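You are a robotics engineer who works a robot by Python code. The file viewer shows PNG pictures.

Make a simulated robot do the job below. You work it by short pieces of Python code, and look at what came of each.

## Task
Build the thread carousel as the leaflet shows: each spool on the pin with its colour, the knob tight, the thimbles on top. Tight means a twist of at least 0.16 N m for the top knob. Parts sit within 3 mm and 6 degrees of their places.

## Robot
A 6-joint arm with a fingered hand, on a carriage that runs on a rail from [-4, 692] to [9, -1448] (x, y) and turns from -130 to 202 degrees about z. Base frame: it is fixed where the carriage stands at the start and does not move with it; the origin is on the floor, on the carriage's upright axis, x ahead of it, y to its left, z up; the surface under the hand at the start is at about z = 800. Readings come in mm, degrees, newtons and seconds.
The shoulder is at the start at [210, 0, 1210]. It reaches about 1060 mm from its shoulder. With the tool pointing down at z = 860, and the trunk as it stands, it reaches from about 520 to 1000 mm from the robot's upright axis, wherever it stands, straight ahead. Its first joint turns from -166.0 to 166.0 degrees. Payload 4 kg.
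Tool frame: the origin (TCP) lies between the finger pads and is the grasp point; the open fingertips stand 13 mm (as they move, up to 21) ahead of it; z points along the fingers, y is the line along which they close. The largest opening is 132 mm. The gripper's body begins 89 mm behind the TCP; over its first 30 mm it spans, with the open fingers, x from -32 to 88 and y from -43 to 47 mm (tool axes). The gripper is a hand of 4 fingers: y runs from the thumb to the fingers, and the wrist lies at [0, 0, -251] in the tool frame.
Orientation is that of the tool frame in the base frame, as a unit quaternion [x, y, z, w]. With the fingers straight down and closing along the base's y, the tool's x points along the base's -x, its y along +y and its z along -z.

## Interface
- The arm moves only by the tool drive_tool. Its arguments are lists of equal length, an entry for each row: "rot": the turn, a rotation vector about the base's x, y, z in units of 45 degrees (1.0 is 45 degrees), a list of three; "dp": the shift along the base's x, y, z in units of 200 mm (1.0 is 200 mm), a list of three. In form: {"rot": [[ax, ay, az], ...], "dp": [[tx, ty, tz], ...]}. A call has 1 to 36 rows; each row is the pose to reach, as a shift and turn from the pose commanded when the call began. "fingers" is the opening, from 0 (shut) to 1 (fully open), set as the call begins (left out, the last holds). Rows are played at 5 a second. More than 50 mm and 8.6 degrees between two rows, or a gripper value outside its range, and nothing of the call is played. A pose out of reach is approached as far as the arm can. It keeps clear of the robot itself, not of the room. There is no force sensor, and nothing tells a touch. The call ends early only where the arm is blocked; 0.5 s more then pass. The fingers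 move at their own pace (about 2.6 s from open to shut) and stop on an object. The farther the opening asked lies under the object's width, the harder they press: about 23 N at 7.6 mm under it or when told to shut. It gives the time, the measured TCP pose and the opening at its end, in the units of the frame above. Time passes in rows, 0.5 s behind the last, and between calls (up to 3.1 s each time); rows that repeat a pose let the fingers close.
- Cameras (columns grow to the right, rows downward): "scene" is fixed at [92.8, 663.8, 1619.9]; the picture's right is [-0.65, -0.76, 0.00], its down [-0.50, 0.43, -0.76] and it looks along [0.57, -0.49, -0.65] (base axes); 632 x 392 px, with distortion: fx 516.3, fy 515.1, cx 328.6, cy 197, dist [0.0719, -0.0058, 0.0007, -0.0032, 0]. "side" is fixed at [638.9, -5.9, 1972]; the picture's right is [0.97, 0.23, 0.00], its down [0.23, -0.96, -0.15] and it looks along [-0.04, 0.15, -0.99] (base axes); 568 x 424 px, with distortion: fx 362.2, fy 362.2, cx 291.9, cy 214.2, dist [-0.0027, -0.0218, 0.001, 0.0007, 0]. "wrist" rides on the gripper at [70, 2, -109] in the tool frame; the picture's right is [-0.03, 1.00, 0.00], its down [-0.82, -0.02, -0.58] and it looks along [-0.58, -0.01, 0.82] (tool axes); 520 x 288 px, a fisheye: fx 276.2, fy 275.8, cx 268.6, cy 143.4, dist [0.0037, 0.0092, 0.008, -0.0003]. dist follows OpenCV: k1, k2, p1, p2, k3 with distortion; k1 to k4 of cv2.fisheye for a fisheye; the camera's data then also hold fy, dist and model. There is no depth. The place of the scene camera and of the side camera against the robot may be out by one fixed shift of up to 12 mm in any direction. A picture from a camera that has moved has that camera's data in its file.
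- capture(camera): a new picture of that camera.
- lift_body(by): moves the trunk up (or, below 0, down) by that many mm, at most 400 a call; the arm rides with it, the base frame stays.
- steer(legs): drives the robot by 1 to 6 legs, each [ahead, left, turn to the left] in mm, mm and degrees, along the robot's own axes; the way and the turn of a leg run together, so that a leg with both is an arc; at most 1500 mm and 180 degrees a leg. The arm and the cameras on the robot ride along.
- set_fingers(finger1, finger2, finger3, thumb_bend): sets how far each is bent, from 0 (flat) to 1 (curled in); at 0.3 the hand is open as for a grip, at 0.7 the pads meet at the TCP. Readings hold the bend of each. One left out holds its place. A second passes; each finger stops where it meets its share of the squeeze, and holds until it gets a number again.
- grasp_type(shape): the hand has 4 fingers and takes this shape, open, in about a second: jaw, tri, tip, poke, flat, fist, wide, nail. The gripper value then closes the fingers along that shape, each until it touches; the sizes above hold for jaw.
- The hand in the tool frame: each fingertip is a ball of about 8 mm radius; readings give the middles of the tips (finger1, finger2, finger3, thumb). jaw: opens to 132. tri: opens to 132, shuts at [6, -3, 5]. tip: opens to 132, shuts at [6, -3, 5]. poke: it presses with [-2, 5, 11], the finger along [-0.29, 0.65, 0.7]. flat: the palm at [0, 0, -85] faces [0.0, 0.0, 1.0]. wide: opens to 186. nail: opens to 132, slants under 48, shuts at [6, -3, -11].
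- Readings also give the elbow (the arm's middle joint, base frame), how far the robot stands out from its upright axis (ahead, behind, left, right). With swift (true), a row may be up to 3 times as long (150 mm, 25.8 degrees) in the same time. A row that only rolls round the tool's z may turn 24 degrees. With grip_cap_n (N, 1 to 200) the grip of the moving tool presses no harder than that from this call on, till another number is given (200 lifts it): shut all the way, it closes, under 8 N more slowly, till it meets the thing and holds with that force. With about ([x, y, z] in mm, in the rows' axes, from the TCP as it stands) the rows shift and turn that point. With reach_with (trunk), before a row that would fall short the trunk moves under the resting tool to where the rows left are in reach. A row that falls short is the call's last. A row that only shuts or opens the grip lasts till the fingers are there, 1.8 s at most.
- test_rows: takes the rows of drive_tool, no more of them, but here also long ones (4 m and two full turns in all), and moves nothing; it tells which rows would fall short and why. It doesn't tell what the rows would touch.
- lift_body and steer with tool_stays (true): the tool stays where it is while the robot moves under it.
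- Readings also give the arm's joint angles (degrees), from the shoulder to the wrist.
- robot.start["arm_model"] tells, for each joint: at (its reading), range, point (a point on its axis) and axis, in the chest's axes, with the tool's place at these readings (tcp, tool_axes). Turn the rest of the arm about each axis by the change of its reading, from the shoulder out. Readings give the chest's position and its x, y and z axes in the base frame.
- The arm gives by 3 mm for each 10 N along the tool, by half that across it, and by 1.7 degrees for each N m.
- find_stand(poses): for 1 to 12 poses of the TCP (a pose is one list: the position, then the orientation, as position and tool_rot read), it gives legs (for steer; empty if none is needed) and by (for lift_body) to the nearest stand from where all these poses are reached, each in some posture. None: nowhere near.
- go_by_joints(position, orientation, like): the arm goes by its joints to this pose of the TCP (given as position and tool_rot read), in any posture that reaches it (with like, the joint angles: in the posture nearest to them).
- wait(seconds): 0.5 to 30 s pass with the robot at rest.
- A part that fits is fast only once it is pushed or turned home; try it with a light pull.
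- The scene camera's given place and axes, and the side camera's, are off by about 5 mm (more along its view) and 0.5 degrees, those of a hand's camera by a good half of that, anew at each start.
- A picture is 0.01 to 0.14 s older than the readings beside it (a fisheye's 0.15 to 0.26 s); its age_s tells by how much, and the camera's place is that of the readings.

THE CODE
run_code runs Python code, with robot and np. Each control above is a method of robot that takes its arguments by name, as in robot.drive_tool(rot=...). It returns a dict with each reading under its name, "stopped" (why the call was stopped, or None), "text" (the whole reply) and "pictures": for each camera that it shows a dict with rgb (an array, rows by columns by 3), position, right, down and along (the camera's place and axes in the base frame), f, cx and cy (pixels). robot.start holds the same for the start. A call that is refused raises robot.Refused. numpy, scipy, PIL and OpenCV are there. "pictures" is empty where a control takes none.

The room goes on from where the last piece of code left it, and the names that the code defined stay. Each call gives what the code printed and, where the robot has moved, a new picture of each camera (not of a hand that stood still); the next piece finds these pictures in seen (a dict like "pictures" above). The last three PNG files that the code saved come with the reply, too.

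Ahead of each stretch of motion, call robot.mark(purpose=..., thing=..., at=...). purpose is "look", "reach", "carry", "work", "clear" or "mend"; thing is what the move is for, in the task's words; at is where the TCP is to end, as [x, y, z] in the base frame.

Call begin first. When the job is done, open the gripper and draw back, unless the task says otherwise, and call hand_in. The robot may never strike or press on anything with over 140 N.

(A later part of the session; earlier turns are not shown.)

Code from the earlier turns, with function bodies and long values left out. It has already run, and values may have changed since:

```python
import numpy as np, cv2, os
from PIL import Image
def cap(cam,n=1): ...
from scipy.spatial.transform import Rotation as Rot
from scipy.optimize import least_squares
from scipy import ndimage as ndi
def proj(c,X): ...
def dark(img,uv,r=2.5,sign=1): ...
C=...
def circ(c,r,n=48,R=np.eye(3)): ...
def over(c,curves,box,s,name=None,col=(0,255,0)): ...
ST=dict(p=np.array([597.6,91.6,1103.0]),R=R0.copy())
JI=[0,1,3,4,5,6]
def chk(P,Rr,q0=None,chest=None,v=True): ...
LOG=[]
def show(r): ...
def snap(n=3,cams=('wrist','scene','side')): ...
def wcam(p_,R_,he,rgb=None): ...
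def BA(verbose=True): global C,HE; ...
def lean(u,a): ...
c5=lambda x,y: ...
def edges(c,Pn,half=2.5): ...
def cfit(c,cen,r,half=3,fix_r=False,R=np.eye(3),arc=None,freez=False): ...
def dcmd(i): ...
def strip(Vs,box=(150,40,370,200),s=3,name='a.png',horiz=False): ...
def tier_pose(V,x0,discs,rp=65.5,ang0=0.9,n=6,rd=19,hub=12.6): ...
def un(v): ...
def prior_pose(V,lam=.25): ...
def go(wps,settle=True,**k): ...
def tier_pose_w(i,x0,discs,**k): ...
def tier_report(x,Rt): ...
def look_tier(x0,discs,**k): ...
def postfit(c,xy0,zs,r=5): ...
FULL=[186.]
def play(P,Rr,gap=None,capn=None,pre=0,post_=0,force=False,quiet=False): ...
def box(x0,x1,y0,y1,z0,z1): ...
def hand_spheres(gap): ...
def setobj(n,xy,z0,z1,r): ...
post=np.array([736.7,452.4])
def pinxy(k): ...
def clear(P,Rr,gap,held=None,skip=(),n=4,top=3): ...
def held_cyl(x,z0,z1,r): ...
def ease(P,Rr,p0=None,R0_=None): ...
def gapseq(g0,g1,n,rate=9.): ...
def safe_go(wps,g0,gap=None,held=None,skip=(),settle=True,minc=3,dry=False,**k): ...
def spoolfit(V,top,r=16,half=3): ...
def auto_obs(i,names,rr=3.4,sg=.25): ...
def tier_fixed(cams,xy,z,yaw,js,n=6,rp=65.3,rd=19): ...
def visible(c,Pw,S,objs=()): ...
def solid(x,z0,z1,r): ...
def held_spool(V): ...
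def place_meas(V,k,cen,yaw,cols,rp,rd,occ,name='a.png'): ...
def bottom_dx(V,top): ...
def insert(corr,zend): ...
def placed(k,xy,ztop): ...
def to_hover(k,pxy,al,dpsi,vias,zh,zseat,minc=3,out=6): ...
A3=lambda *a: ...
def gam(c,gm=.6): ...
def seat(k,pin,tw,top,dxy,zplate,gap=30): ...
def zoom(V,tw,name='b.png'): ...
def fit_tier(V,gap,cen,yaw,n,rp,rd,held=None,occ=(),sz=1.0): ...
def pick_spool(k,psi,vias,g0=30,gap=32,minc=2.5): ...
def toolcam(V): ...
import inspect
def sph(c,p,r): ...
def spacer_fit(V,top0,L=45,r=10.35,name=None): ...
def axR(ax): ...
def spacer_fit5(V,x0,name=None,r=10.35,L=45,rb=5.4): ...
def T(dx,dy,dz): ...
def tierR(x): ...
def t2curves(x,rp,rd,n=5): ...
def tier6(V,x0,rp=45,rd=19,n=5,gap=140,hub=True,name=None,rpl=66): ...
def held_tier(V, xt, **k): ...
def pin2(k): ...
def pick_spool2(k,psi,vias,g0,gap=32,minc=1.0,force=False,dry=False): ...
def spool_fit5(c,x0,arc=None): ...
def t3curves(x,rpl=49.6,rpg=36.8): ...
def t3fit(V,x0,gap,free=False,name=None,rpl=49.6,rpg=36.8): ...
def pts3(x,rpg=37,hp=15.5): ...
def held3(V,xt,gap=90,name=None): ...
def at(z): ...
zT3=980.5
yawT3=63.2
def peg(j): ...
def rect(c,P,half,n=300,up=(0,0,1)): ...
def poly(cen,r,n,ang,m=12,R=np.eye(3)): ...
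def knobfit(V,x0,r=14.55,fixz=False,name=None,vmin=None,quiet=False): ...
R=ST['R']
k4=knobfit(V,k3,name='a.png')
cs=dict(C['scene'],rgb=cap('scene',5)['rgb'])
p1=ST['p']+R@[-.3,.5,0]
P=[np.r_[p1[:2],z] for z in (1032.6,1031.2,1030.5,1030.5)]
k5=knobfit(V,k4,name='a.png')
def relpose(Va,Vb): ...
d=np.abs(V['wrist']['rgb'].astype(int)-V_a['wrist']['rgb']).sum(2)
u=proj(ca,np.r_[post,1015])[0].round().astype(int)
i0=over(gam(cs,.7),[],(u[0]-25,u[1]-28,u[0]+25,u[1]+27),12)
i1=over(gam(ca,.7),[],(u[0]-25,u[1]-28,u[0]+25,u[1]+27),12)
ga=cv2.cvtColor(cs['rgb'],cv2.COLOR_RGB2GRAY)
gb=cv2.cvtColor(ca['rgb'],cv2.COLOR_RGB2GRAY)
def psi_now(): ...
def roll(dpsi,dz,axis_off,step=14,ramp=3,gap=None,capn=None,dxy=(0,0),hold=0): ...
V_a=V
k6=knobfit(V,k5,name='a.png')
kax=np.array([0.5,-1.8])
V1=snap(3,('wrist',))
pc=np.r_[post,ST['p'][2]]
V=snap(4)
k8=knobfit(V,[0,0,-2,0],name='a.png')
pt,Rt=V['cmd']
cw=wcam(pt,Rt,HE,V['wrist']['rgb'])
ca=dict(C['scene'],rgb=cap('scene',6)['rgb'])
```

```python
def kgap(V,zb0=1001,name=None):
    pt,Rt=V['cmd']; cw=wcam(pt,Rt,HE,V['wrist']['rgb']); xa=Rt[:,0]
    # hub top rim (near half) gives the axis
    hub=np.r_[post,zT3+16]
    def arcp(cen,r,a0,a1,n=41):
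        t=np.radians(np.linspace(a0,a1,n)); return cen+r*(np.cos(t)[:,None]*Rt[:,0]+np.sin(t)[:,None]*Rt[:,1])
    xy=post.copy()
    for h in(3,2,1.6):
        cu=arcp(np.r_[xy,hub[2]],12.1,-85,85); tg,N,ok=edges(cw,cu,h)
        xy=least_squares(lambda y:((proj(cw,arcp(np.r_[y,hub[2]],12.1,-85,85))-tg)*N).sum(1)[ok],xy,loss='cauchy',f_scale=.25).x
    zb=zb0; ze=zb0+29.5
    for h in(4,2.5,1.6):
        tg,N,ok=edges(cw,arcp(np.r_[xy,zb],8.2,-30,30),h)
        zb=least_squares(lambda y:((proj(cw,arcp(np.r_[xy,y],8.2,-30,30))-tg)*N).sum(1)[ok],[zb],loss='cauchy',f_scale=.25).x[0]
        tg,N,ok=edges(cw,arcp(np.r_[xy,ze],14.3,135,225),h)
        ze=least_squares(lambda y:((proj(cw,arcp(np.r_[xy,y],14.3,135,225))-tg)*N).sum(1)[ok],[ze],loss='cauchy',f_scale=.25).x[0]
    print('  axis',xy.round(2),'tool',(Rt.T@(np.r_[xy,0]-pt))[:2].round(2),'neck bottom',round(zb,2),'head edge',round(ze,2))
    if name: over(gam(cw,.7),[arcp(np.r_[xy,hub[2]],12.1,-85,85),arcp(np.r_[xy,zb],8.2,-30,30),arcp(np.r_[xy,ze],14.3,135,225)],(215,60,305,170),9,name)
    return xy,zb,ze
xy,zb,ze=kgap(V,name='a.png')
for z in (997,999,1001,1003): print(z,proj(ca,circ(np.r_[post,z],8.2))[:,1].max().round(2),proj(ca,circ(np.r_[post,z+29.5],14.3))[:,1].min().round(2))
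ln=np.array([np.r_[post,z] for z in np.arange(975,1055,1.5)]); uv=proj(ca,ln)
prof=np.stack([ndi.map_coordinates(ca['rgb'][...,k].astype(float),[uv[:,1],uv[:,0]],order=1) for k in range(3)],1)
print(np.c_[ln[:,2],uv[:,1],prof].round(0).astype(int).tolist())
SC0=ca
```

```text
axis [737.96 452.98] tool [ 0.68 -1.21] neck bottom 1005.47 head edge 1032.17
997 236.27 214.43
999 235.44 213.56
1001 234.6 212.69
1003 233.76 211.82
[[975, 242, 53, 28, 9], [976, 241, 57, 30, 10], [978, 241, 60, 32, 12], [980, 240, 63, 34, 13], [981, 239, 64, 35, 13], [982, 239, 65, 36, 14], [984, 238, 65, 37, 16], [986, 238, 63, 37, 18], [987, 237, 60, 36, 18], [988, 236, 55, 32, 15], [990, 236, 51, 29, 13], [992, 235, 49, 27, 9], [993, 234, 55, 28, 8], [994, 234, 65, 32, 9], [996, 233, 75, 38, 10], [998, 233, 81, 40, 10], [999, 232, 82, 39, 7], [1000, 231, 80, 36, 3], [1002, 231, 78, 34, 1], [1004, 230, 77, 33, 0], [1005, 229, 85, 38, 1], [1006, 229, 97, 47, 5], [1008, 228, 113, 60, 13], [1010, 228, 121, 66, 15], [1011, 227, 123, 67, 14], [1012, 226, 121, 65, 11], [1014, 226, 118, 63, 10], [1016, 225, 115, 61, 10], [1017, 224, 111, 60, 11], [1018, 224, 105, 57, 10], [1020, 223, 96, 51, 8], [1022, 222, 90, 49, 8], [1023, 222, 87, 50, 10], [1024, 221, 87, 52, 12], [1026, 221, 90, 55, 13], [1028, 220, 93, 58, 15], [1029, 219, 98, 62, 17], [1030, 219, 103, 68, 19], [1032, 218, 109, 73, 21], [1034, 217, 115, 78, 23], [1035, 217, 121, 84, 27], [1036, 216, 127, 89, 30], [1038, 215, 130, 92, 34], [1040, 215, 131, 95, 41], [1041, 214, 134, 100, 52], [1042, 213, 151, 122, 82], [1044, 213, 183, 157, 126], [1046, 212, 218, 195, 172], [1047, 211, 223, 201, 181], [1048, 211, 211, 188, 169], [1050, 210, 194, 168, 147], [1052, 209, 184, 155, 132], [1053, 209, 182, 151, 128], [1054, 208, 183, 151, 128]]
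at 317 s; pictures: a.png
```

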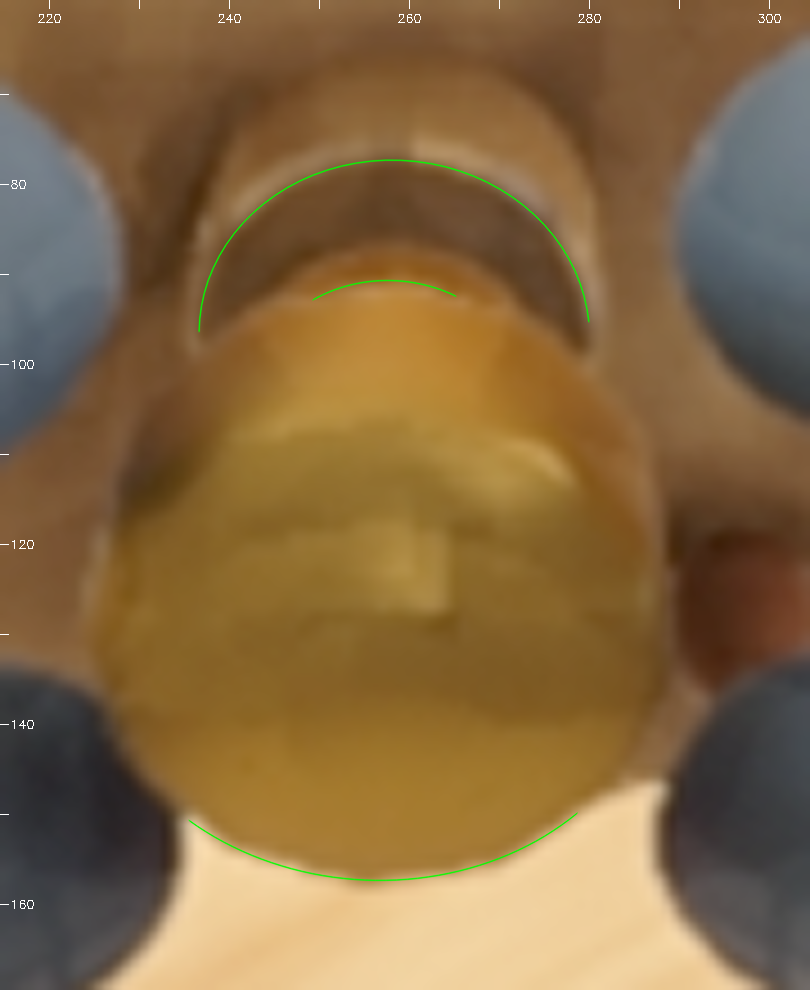

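```python
src=inspect.getsource(roll).replace("dxy=(0,0),hold=0)","dxy=(0,0),hold=0,pre=0)").replace("a=np.r_[a,[1]*hold]","a=np.r_[[0]*pre,a,[1]*hold]"); exec(src)
xy,zb,ze=kgap(V,zb0=999.5)
def scene_gap():
    ca=dict(C['scene'],rgb=cap('scene',8)['rgb']); z=1000.
    out=[]
    for r_,dz,a0,a1 in ((8.2,0,-25,25),(14.3,29.5,150,210)):
        v=ca['position'][:2]-post; b=np.arctan2(v[1],v[0]); t=b+np.radians(np.linspace(a0,a1,21)); z=1000.
        f=lambda z: np.c_[post[0]+r_*np.cos(t),post[1]+r_*np.sin(t),np.full(21,z+dz)]
        for h in (2,1.5,1.5):
            tg,N,ok=edges(ca,f(z),h)
            if ok.sum()>3: z=least_squares(lambda y:((proj(ca,f(y[0]))-tg)*N).sum(1)[ok],[z],loss='cauchy',f_scale=.2).x[0]
        out.append(round(z,2))
    print('  scene: neck bottom, (head edge-29.5):',out); return ca
scene_gap()
roll(334,0,(0,0),step=22,gap=30)
Vb=snap(3,('wrist',)); xy2,zb2,ze2=kgap(Vb,zb0=999.5,name='b.png'); kb=knobfit(Vb,[0,0,-2.3,0],fixz=True)
roll(-334,-1.5,(0,0),step=18,gap=0,capn=200,pre=5)
V1=snap(3,('wrist',)); k7=knobfit(V1,[0,0,-2.3,0],fixz=True)
play([ST['p']],[ST['R']],gap=30,capn=200,quiet=True)
V=snap(4); xy,zb,ze=kgap(V,zb0=998.5,name='a.png'); ca=scene_gap()
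i0=over(gam(SC0,.7),[],(u[0]-22,u[1]-20,u[0]+28,u[1]+32),12); i1=over(gam(ca,.7),[],(u[0]-22,u[1]-20,u[0]+28,u[1]+32),12); Image.fromarray(np.hstack([i0,i1])).save('c.png')
```

```text
axis [737.96 452.98] tool [ 0.68 -1.21] neck bottom 1000.03 head edge 1032.17
  scene: neck bottom, (head edge-29.5): [np.float64(1002.13), np.float64(1001.97)]
t 321.2 stop None pos [735.6, 451.4, 1029.8] cmd [ 736.7  452.4 1028.9] rot [0.858, -0.514, 0.0, 0.001] gap 30.8 q [-40.6, 50.9, 0.0, 71.2, 0.1, 58.1, -167.5] chest [210.9, -0.6, 1211.2]
  tips [[18.2, 23.1, 4.9], [-18.7, 22.9, 4.8], [-18.0, -23.3, 4.3], [18.4, -22.9, 5.0]] bend [0.61, 0.61, 0.61, 0.6]
  axis [737.46 452.63] tool [ 0.16 -0.77] neck bottom 1000.02 head edge 1031.43
  knob [-0.21 -0.26 -2.3   9.14] res 0.092 n 103
t 328.0 stop None pos [734.1, 451.3, 1027.8] cmd [ 736.7  452.4 1027.4] rot [0.951, -0.309, -0.002, -0.001] gap 1.5 q [-40.6, 50.9, 0.0, 71.5, 0.3, 57.7, 166.5] chest [210.9, -0.7, 1211.2]
  tips [[17.5, 6.9, 4.1], [-18.4, 5.2, 4.2], [-17.4, -6.3, 4.7], [19.8, -3.3, 2.0]] bend [0.71, 0.72, 0.71, 0.72]
  knob [-0.29 -0.93 -2.3   8.91] res 0.089 n 95
t 329.2 stop None pos [736.0, 451.2, 1028.5] cmd [ 736.7  452.4 1027.4] rot [0.951, -0.308, -0.001, 0.0] gap 29.9 q [-40.6, 50.9, 0.0, 71.4, 0.2, 57.7, 166.4] chest [210.9, -0.6, 1211.2]
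  tips [[16.9, 23.7, 5.4], [-17.7, 24.1, 5.3], [-18.1, -23.9, 5.2], [17.6, -23.6, 6.0]] bend [0.61, 0.61, 0.61, 0.61]
  axis [737.  452.8] tool [ 0.  -0.5] neck bottom 1004.13 head edge 1030.46
  scene: neck bottom, (head edge-29.5): [np.float64(1000.87), np.float64(1000.89)]
at 329 s; pictures: scene, wrist, side, b.png, a.png, c.png
```

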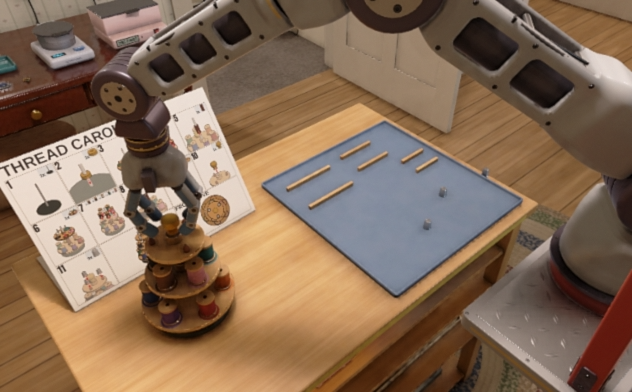

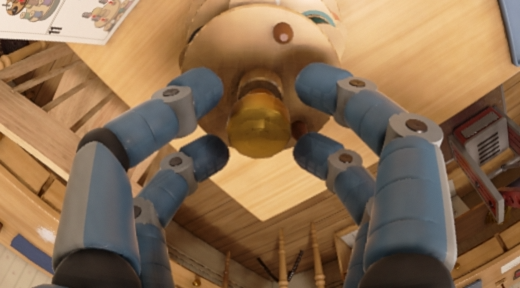

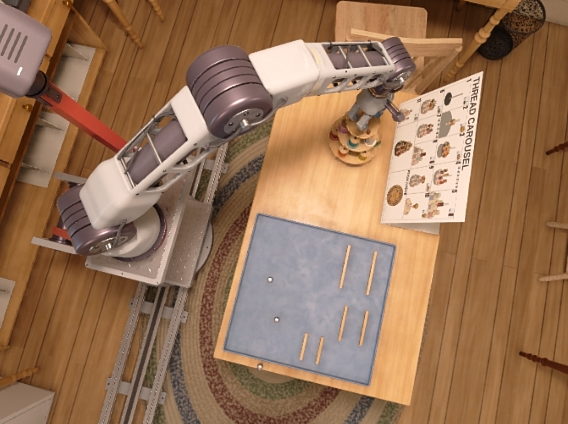

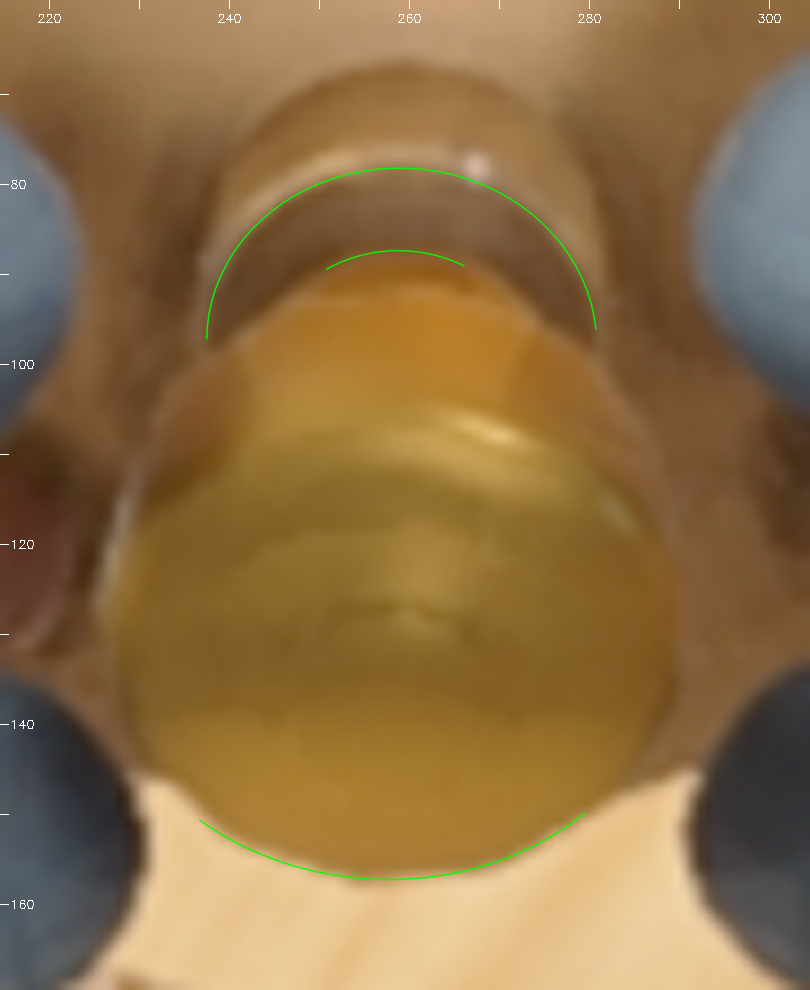

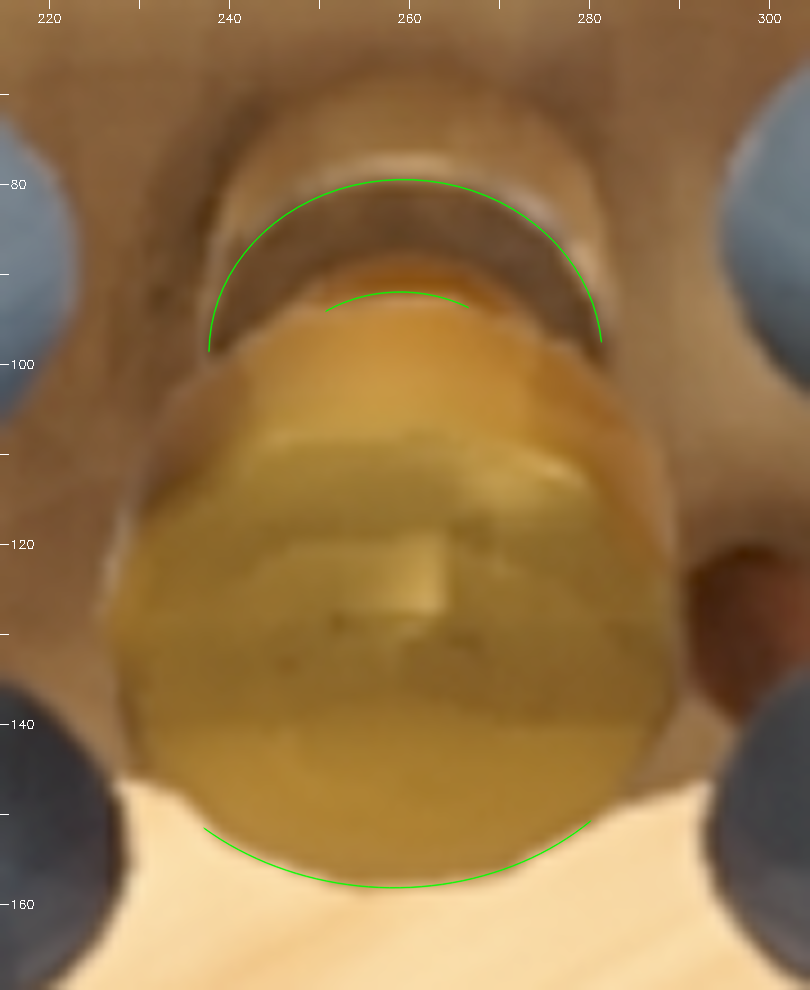

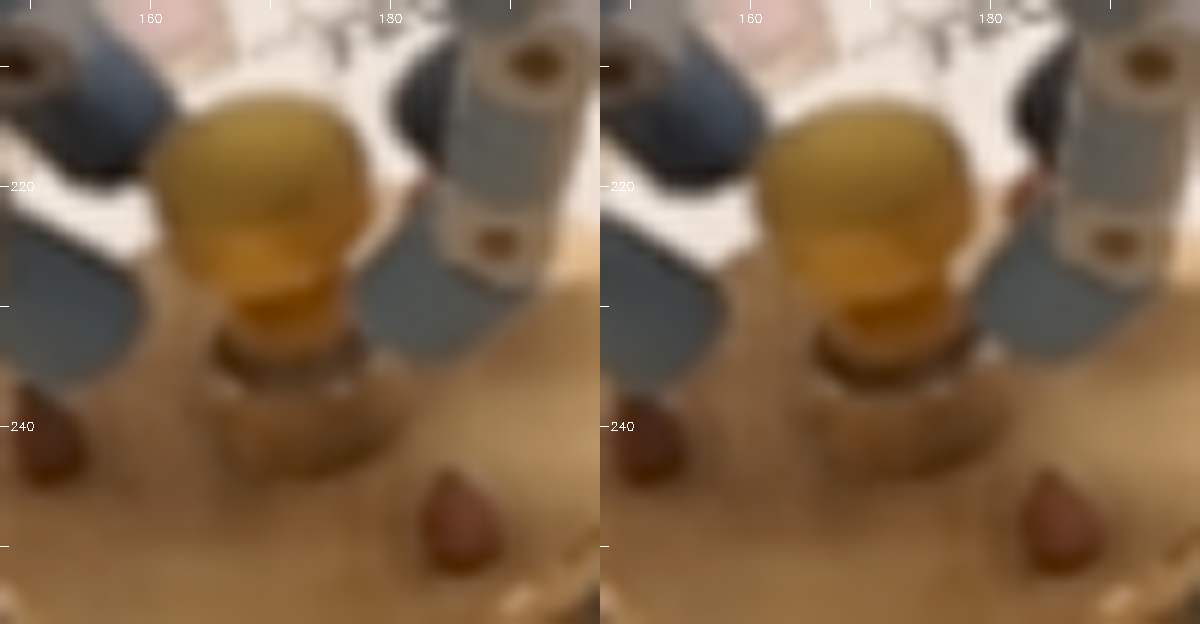

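```python
src=inspect.getsource(scene_gap).replace("return ca","return ca,out").replace("z=1000.\n        f","z=z0\n        f").replace("def scene_gap():","def scene_gap(z0=1000.):"); exec(src)
KL=[1002.05,1000.88]
def stroke(dz=-1.15,step=18):
    roll(334,0,(0,0),step=22,gap=30)
    Vb=snap(3,('wrist',)); kb=knobfit(Vb,[0,0,-2.3,0],fixz=True)
    roll(-334,dz,(0,0),step=step,gap=0,capn=200,pre=5)
    V1=snap(3,('wrist',)); k1=knobfit(V1,[0,0,-2.3,0],fixz=True); tips=np.array(ST['r']['fingertips'])
    play([ST['p']],[ST['R']],gap=30,capn=200,quiet=True)
    V=snap(4); k2=knobfit(V,[0,0,-2.3,0],fixz=True); ca,o=scene_gap(KL[-1]-1); KL.append(float(np.mean(o)))
    a=cfit(ca,np.r_[peg(1),zT3+4],5.6,half=3,fix_r=True)[0]; print('  advance',round(KL[-2]-KL[-1],2),'peg angle',np.degrees(np.arctan2(*(a[:2]-post)[::-1])).round(1))
    return Vb,V1,V,ca,kb,k1,k2
for i in range(2):
    Vb,V1,V,ca,kb,k1,k2=stroke()
    if KL[-2]-KL[-1]<.85 or abs((k1[3]-kb[3]+15)%30-15)>6: break
strip([Vb,V1,V],box=(200,55,320,175),s=4,horiz=True)
over(gam(ca,.7),[],(u[0]-40,u[1]-20,u[0]+45,u[1]+55),10,'c.png')
```

```text
t 333.5 stop None pos [736.0, 452.3, 1027.3] cmd [ 736.7  452.4 1027.4] rot [0.858, -0.514, -0.001, 0.0] gap 30.1 q [-40.6, 51.1, 0.0, 71.1, 0.2, 57.8, -167.6] chest [210.9, -0.6, 1211.2]
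  tips [[16.9, 23.7, 5.4], [-17.8, 23.0, 5.6], [-18.0, -23.6, 5.5], [17.6, -23.6, 6.0]] bend [0.61, 0.61, 0.61, 0.61]
  knob [-0.67  0.43 -2.3  13.2 ] res 0.124 n 98
t 340.1 stop None pos [736.0, 451.7, 1025.1] cmd [ 736.7  452.4 1026.2] rot [0.951, -0.311, -0.002, 0.003] gap 1.2 q [-40.7, 51.3, 0.0, 71.2, 0.0, 57.9, 166.9] chest [211.0, -0.6, 1211.2]
  tips [[18.4, 6.2, 4.9], [-18.1, 4.5, 2.5], [-18.1, -5.7, 3.9], [19.5, -3.9, 2.4]] bend [0.71, 0.72, 0.71, 0.71]
  knob [-1.67 -0.73 -2.3   8.85] res 0.066 n 99
t 341.3 stop None pos [736.4, 451.9, 1026.9] cmd [ 736.7  452.4 1026.2] rot [0.951, -0.31, 0.0, 0.002] gap 30.6 q [-40.7, 51.2, 0.0, 71.0, 0.0, 58.1, 166.7] chest [210.9, -0.6, 1211.2]
  tips [[18.4, 22.5, 4.7], [-18.1, 23.4, 5.2], [-17.0, -22.6, 5.2], [17.6, -23.3, 5.0]] bend [0.61, 0.61, 0.61, 0.61]
  knob [ 0.12  0.42 -2.3  12.22] res 0.112 n 103
  scene: neck bottom, (head edge-29.5): [np.float64(999.95), np.float64(999.72)]
  advance 1.04 peg angle -177.7
t 345.4 stop None pos [736.6, 452.8, 1026.6] cmd [ 736.7  452.4 1026.2] rot [0.858, -0.514, -0.001, 0.002] gap 30.5 q [-40.6, 51.3, 0.0, 70.9, 0.1, 58.1, -167.5] chest [210.9, -0.6, 1211.2]
  tips [[18.4, 22.5, 4.7], [-18.1, 23.4, 5.2], [-17.0, -22.6, 5.2], [17.6, -23.3, 5.0]] bend [0.61, 0.61, 0.61, 0.61]
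  knob [-0.05  0.26 -2.3  14.77] res 0.121 n 103
t 352.1 stop None pos [737.3, 452.0, 1024.3] cmd [ 736.7  452.4 1025.1] rot [0.95, -0.311, 0.001, 0.0] gap 1.0 q [-40.7, 51.1, 0.0, 71.6, -0.3, 57.2, 167.0] chest [210.8, -0.7, 1211.3]
  tips [[18.0, 7.2, 4.3], [-17.9, 5.6, 2.9], [-18.5, -6.0, 2.9], [20.2, -3.5, 3.7]] bend [0.71, 0.71, 0.72, 0.73]
  knob [-1.17 -0.38 -2.3  13.23] res 0.068 n 100
t 353.3 stop None pos [737.3, 453.8, 1024.9] cmd [ 736.7  452.4 1025.1] rot [0.951, -0.309, 0.002, -0.002] gap 29.4 q [-40.7, 51.1, 0.0, 71.5, -0.2, 57.1, 166.8] chest [210.9, -0.6, 1211.2]
  tips [[18.3, 22.9, 5.1], [-17.3, 23.7, 5.1], [-17.7, -22.8, 5.0], [18.8, -22.6, 5.3]] bend [0.61, 0.61, 0.61, 0.61]
  knob [-1.12  0.84 -2.3  15.74] res 0.172 n 102
  scene: neck bottom, (head edge-29.5): [np.float64(999.28), np.float64(998.59)]
  advance 0.9 peg angle -177.4
at 353 s; pictures: scene, wrist, side, a.png, c.png
```

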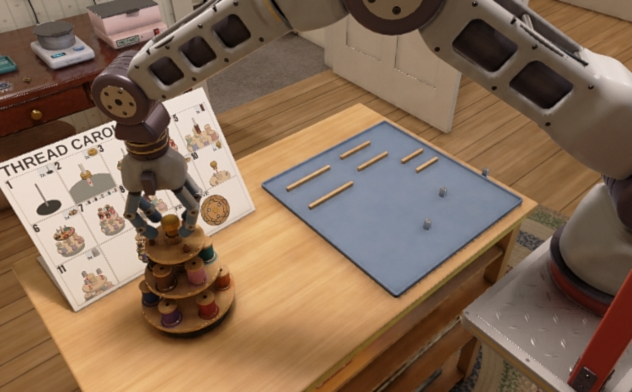

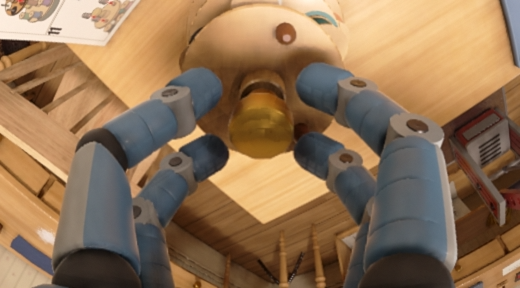

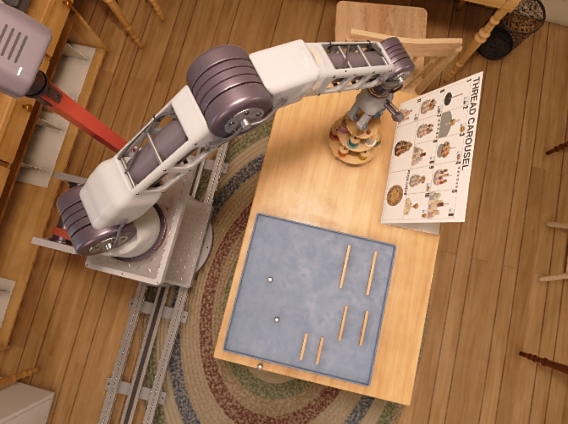

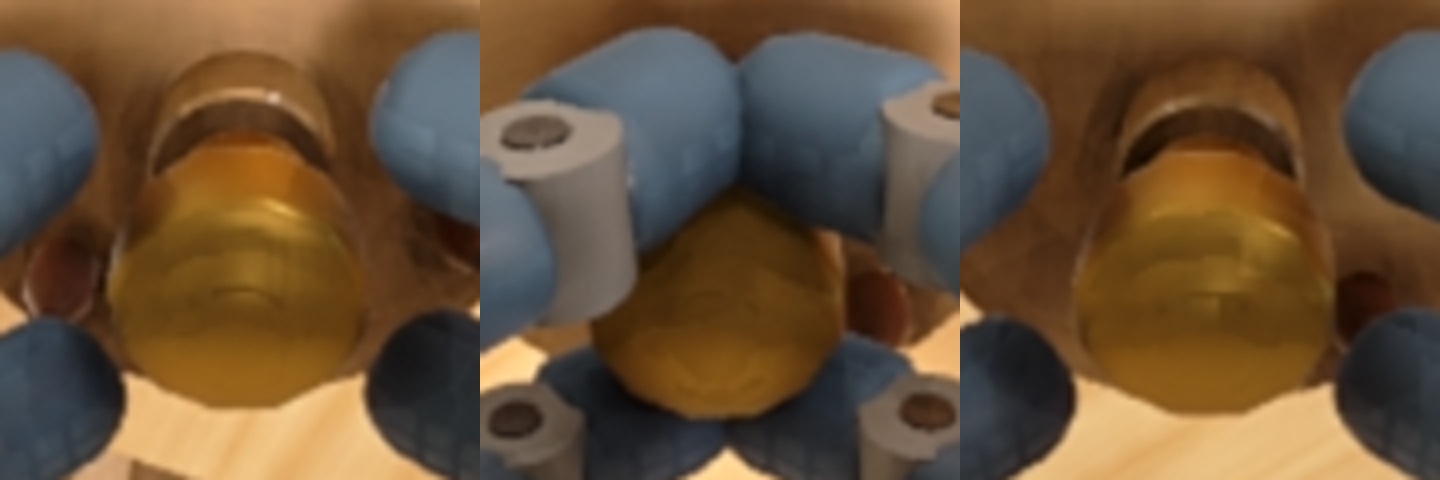

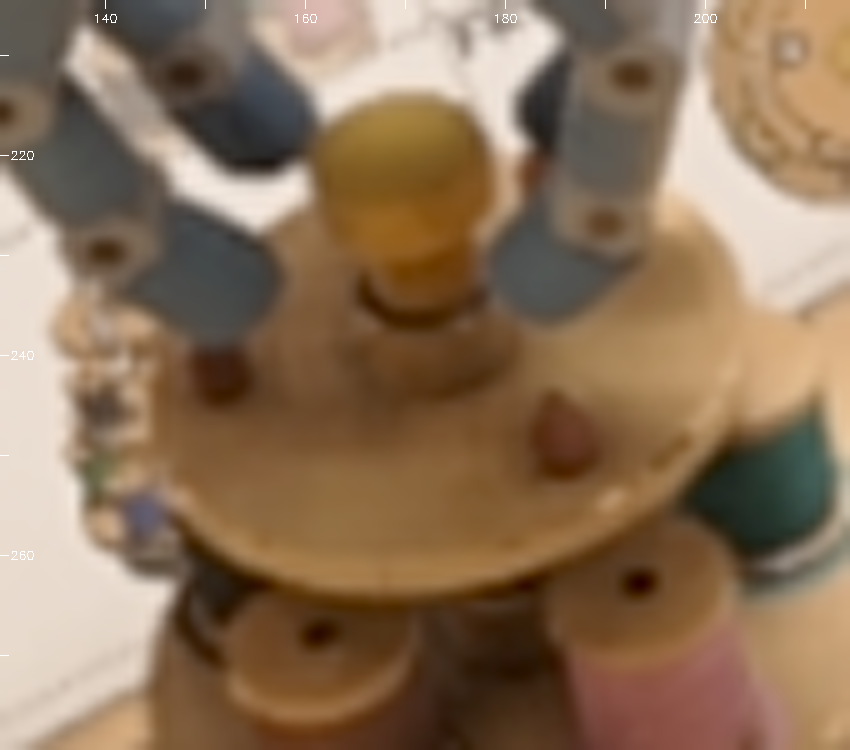

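```python
KL[-1]=998.6
Vb,V1,V,ca,kb,k1,k2=stroke(dz=-0.6,step=16)
strip([Vb,V1,V],box=(200,55,320,175),s=4,horiz=True)
over(gam(ca,.7),[],(u[0]-40,u[1]-20,u[0]+45,u[1]+55),10,'c.png')
```

```text
t 357.6 stop None pos [736.9, 453.3, 1025.4] cmd [ 736.7  452.4 1025.1] rot [0.858, -0.514, -0.002, 0.002] gap 29.0 q [-40.6, 51.3, 0.0, 71.0, 0.1, 57.9, -167.6] chest [210.9, -0.6, 1211.2]
  tips [[18.3, 22.9, 5.1], [-17.3, 23.7, 5.1], [-17.7, -22.8, 5.0], [18.8, -22.6, 5.3]] bend [0.61, 0.61, 0.61, 0.61]
  knob [-1.58  0.19 -2.3  17.63] res 0.109 n 101
t 364.6 stop None pos [735.9, 451.5, 1030.0] cmd [ 736.7  452.4 1024.5] rot [0.951, -0.309, -0.001, -0.005] gap 0.2 q [-40.5, 50.6, 0.0, 71.8, 0.5, 57.1, 166.3] chest [210.4, -0.9, 1211.4]
  tips [[17.6, 1.0, 3.0], [-18.0, 12.9, 7.8], [-18.0, 5.6, -0.6], [19.1, -7.8, 6.0]] bend [0.73, 0.67, 0.76, 0.69]
  knob [ 1.22 -0.86 -2.3  27.53] res 0.231 n 45
t 366.0 stop None pos [735.5, 453.3, 1030.9] cmd [ 736.7  452.4 1024.5] rot [0.951, -0.309, 0.002, -0.012] gap 30.7 q [-40.5, 50.2, 0.0, 72.5, 0.6, 56.1, 166.1] chest [208.7, -1.2, 1211.6]
  tips [[18.6, 19.2, 3.1], [-18.0, 17.4, 3.7], [-17.5, -14.5, 1.9], [19.5, -24.2, 4.6]] bend [0.64, 0.64, 0.68, 0.59]
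  knob [-0.96  1.26 -2.3   3.  ] res 0.218 n 68
  scene: neck bottom, (head edge-29.5): [np.float64(1001.17), np.float64(997.64)]
  advance -0.8 peg angle -178.7
at 367 s; pictures: scene, wrist, side, a.png, c.png
```

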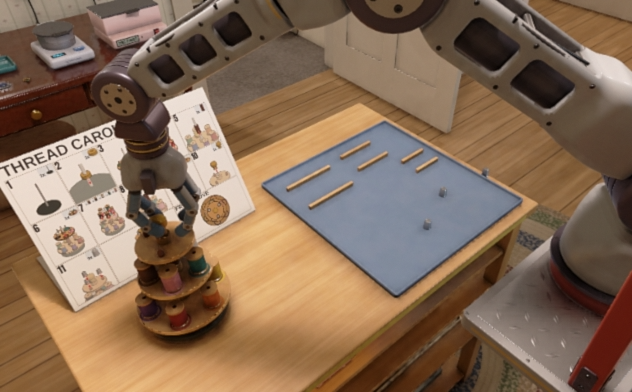

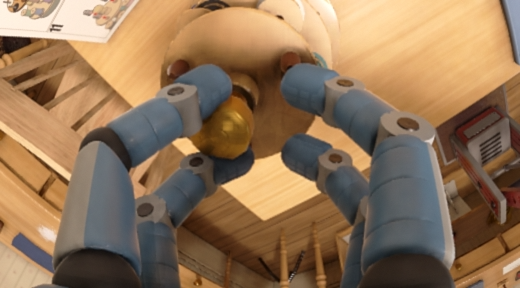

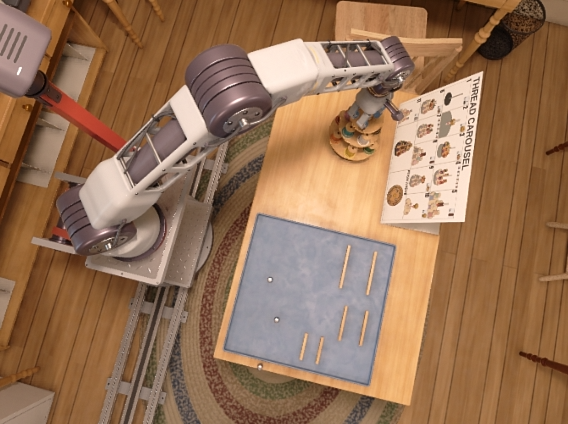

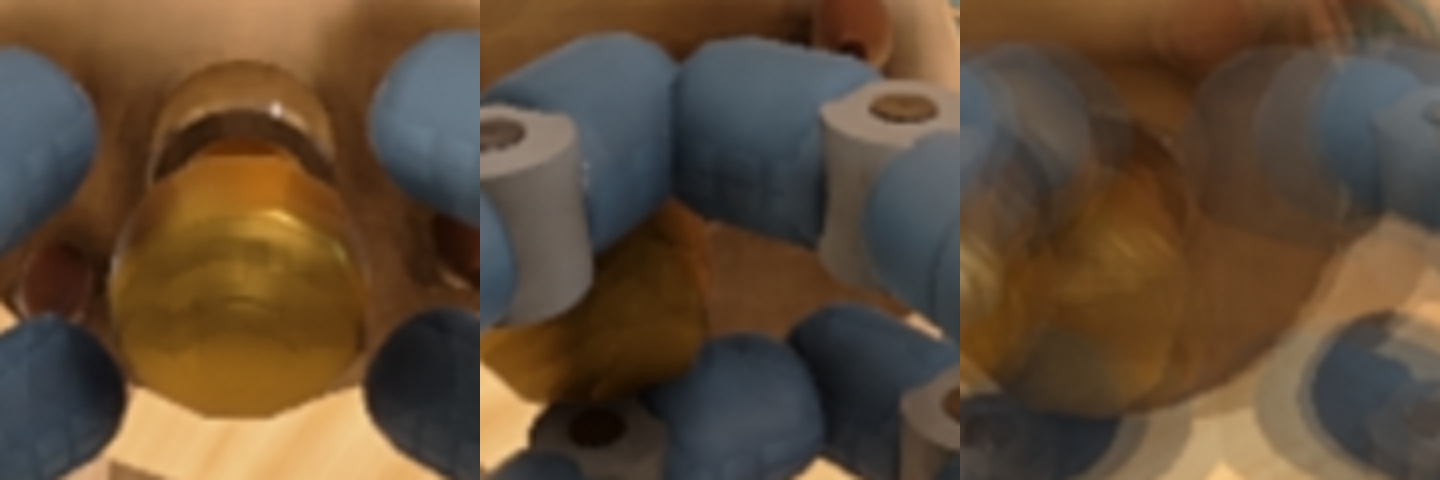

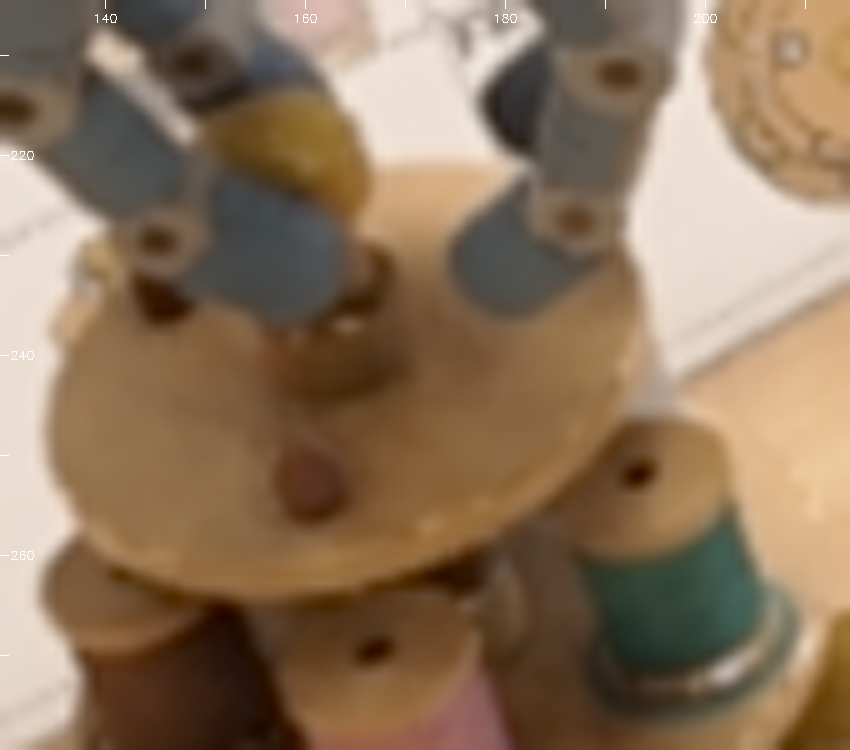

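```python
V1bad=V1
for i in range(3):
    r=robot.capture(camera='wrist'); print({k:r[k] for k in r if k not in('pictures','text')}, r['pictures']['wrist'].get('age_s'))
V=snap(1)
Image.fromarray(cv2.resize(gam(V['wrist'],.8)['rgb'],None,fx=2.5,fy=2.5,interpolation=cv2.INTER_CUBIC)).save('a.png')
u=proj(V['scene'],np.r_[post,910])[0].round().astype(int)
cv=[circ(np.r_[post,841],86.3,96),circ(np.r_[post,911],66,96),circ(np.r_[post,980.5],50,96)]
i0=over(gam(SC0,.7),cv,(u[0]-65,u[1]-70,u[0]+65,u[1]+85),5); i1=over(gam(V['scene'],.7),cv,(u[0]-65,u[1]-70,u[0]+65,u[1]+85),5); Image.fromarray(np.hstack([i0,i1])).save('b.png')
u2=proj(V['side'],np.r_[post,910])[0].round().astype(int); over(gam(V['side'],.8),cv,(u2[0]-45,u2[1]-45,u2[0]+45,u2[1]+45),9,'c.png')
```

```text
{'stopped': None, 'taken': ''} 0.194
{'stopped': None, 'taken': ''} 0.194
{'stopped': None, 'taken': ''} 0.194
at 367 s; pictures: a.png, b.png, c.png
```

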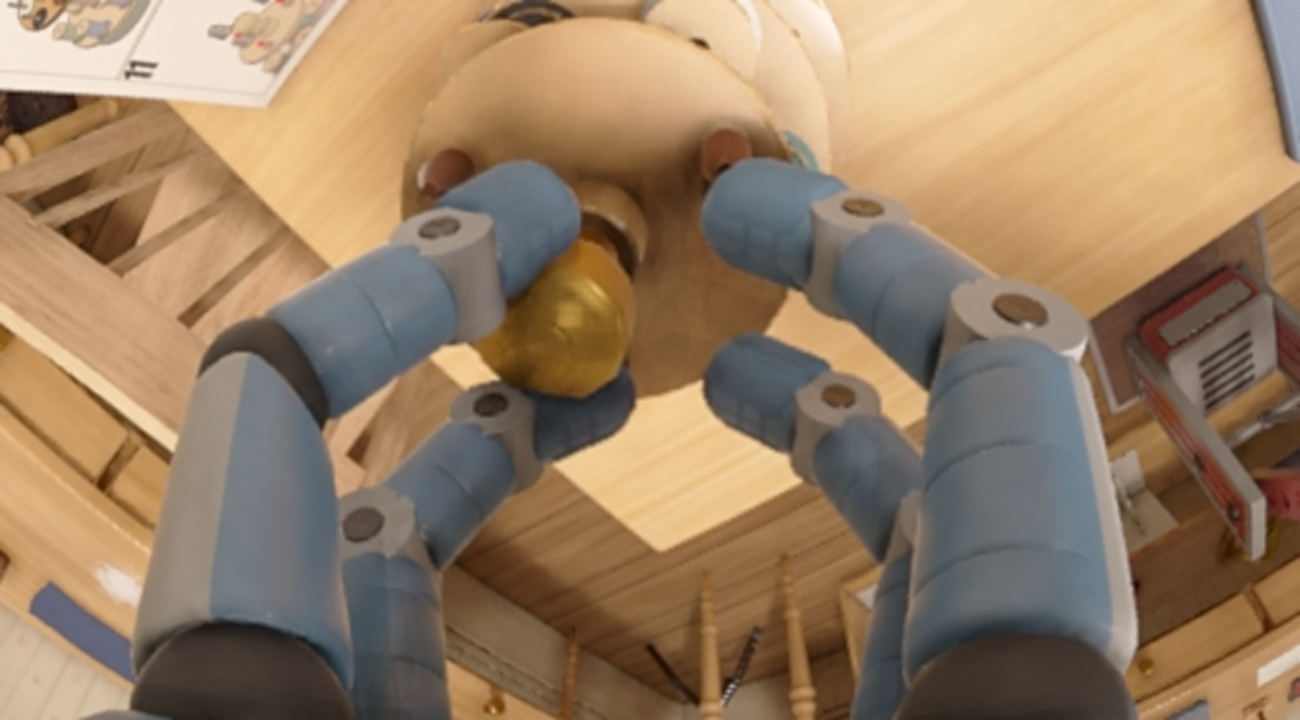

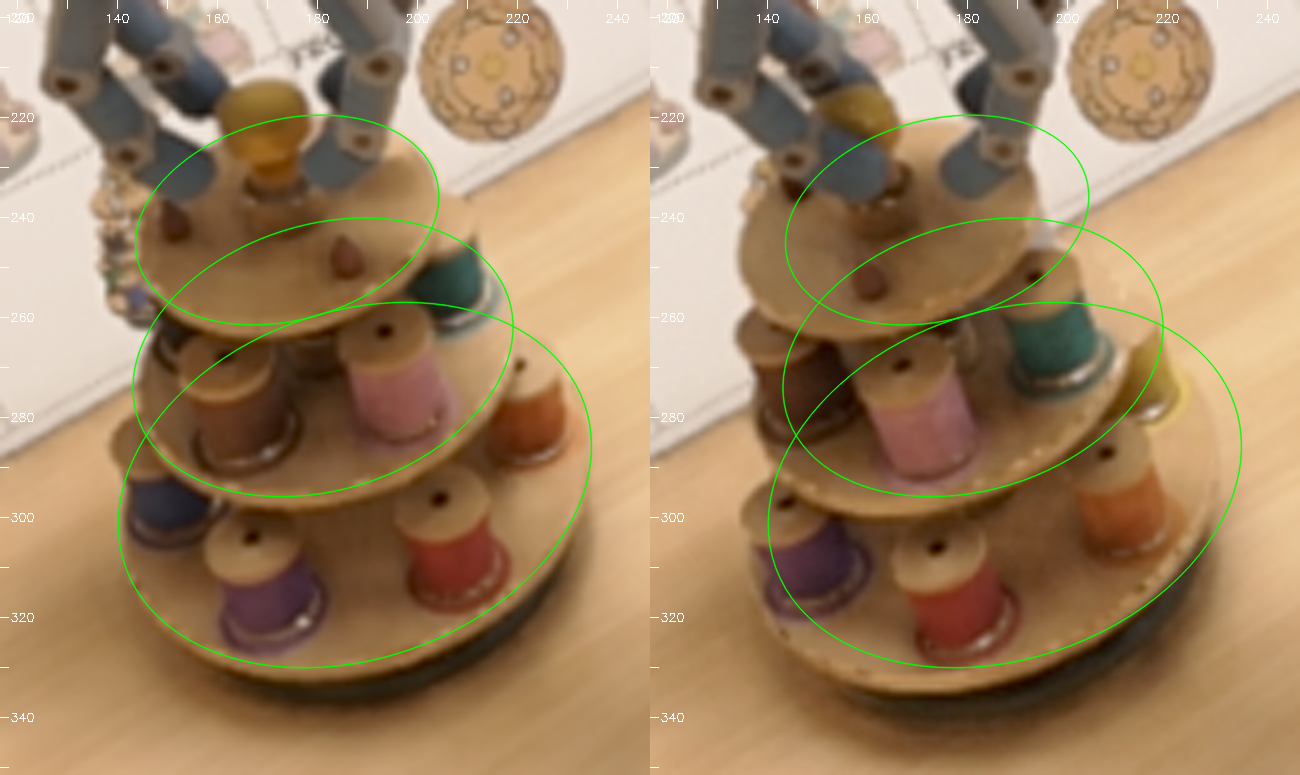

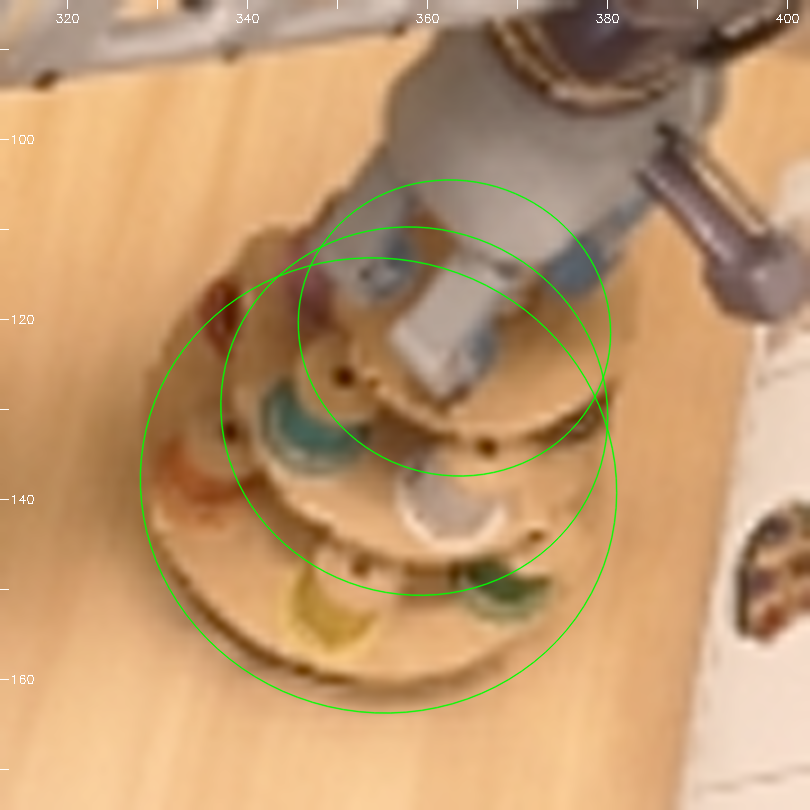

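```python
V=snap(4); cs=dict(C['scene'],rgb=cap('scene',6)['rgb']); cd=dict(C['side'],rgb=cap('side',6)['rgb'])
r_=V['r']; print(r_['text'])
pa=np.array(r_['position']); Ra_=Rot.from_quat(r_['tool_rot']).as_matrix(); cwa=wcam(pa,Ra_,HE,V['wrist']['rgb'])
def car(x):
    """x: base centre xy, z offset, tilt x,y, yaw1,yaw2,yaw3"""
    Rr=Rot.from_rotvec(np.radians([x[3],x[4],0])).as_matrix(); o=np.array([x[0],x[1],800.5+x[2]])
    P=lambda r,a,z:o+Rr@[r*np.cos(np.radians(a)),r*np.sin(np.radians(a)),z-800.5]
    return P,Rr
obs=[(cs,65.3,0,0,883,(174,306)),(cs,65.3,0,60,883,(207.7,286.8)),(cs,65.3,0,-60,883,(143.5,296.6)),
     (cs,45,1,0,953,(166.8,269.5)),(cs,45,1,72,953,(193.3,251.8)),
     (cd,65.3,0,60,883,(338,132.6)),(cd,65.3,0,120,883,(352.5,147.8)),(cd,45,1,72,953,(350.8,126.3)),(cd,45,1,144,953,(366.7,134))]
obs=[(c,r,t,a,z,dark(c['rgb'],uv,2.2)) for c,r,t,a,z,uv in obs]
def f(x):
    P,Rr=car(x); return np.r_[np.concatenate([proj(c,P(r,x[5+t]+a,z))[0]-uv for c,r,t,a,z,uv in obs]),(x[2]-np.radians(np.hypot(x[3],x[4]))*70)*.3]
s=least_squares(f,[737,455,2,-2,0,150,150],loss='soft_l1',f_scale=.4); xc=s.x; print(xc,s.fun.round(1))
P,Rr=car(xc); print('knob',P(0,0,1027),'tool',Ra_.T@(P(0,0,1027)-pa))
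cv=[circ(P(0,0,841),86.3,96,Rr),circ(P(0,0,911),66,96,Rr),circ(P(0,0,980.5),50,96,Rr),circ(P(0,0,1027),14.4,48,Rr)]
i0=over(gam(cs,.7),cv,(u[0]-65,u[1]-70,u[0]+65,u[1]+85),6,'b.png'); over(gam(cwa,.8),cv[2:],(130,0,370,200),5,'a.png')
Image.fromarray(cv2.resize(gam(V1bad['wrist'],.8)['rgb'],None,fx=2.5,fy=2.5,interpolation=cv2.INTER_CUBIC)).save('c.png')
```

```text
time_s: 366.0
position: [735.5, 453.3, 1030.9]
tool_rot: [0.951, -0.309, 0.002, -0.012]
finger_gap: 30.7
shape: wide
bend: [0.64, 0.64, 0.68, 0.59]
fingertips: [[18.6, 19.2, 3.1], [-18.0, 17.4, 3.7], [-17.5, -14.5, 1.9], [19.5, -24.2, 4.6]]
joint angles: [-40.5, 50.2, 0.0, 72.5, 0.6, 56.1, 166.1]
elbow: [475.0, 224.1, 1446.9]
joints allow a turn about the tool's z of: [0.0, -340.0]
trunk travel left (down, up): [-525.0, 103.0]
robot x, y, heading: [1.0, 1.5, 0.0]
stands out: [816.0, 300.0, 923.0, 1679.0]
chest position: [208.7, -1.2, 1211.6]
chest axes: [[1.0, 0.0001, 0.0005], [-0.0001, 1.0, 0.0003], [-0.0005, -0.0003, 1.0]]
[730.04 464.65   6.21  -0.77   4.17 147.37 150.37] [ 0.   0.7  0.8 -0.  -1.8 -0.1 -0.3 -0.1  0.2  0.1 -0.2  0.3 -0.5  0.7  0.3 -0.1  0.8 -0.1  0.3]
knob [ 746.52  467.71 1032.58] tool [  0.44 -18.17  -1.25]
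at 367 s; pictures: b.png, a.png, c.png
```

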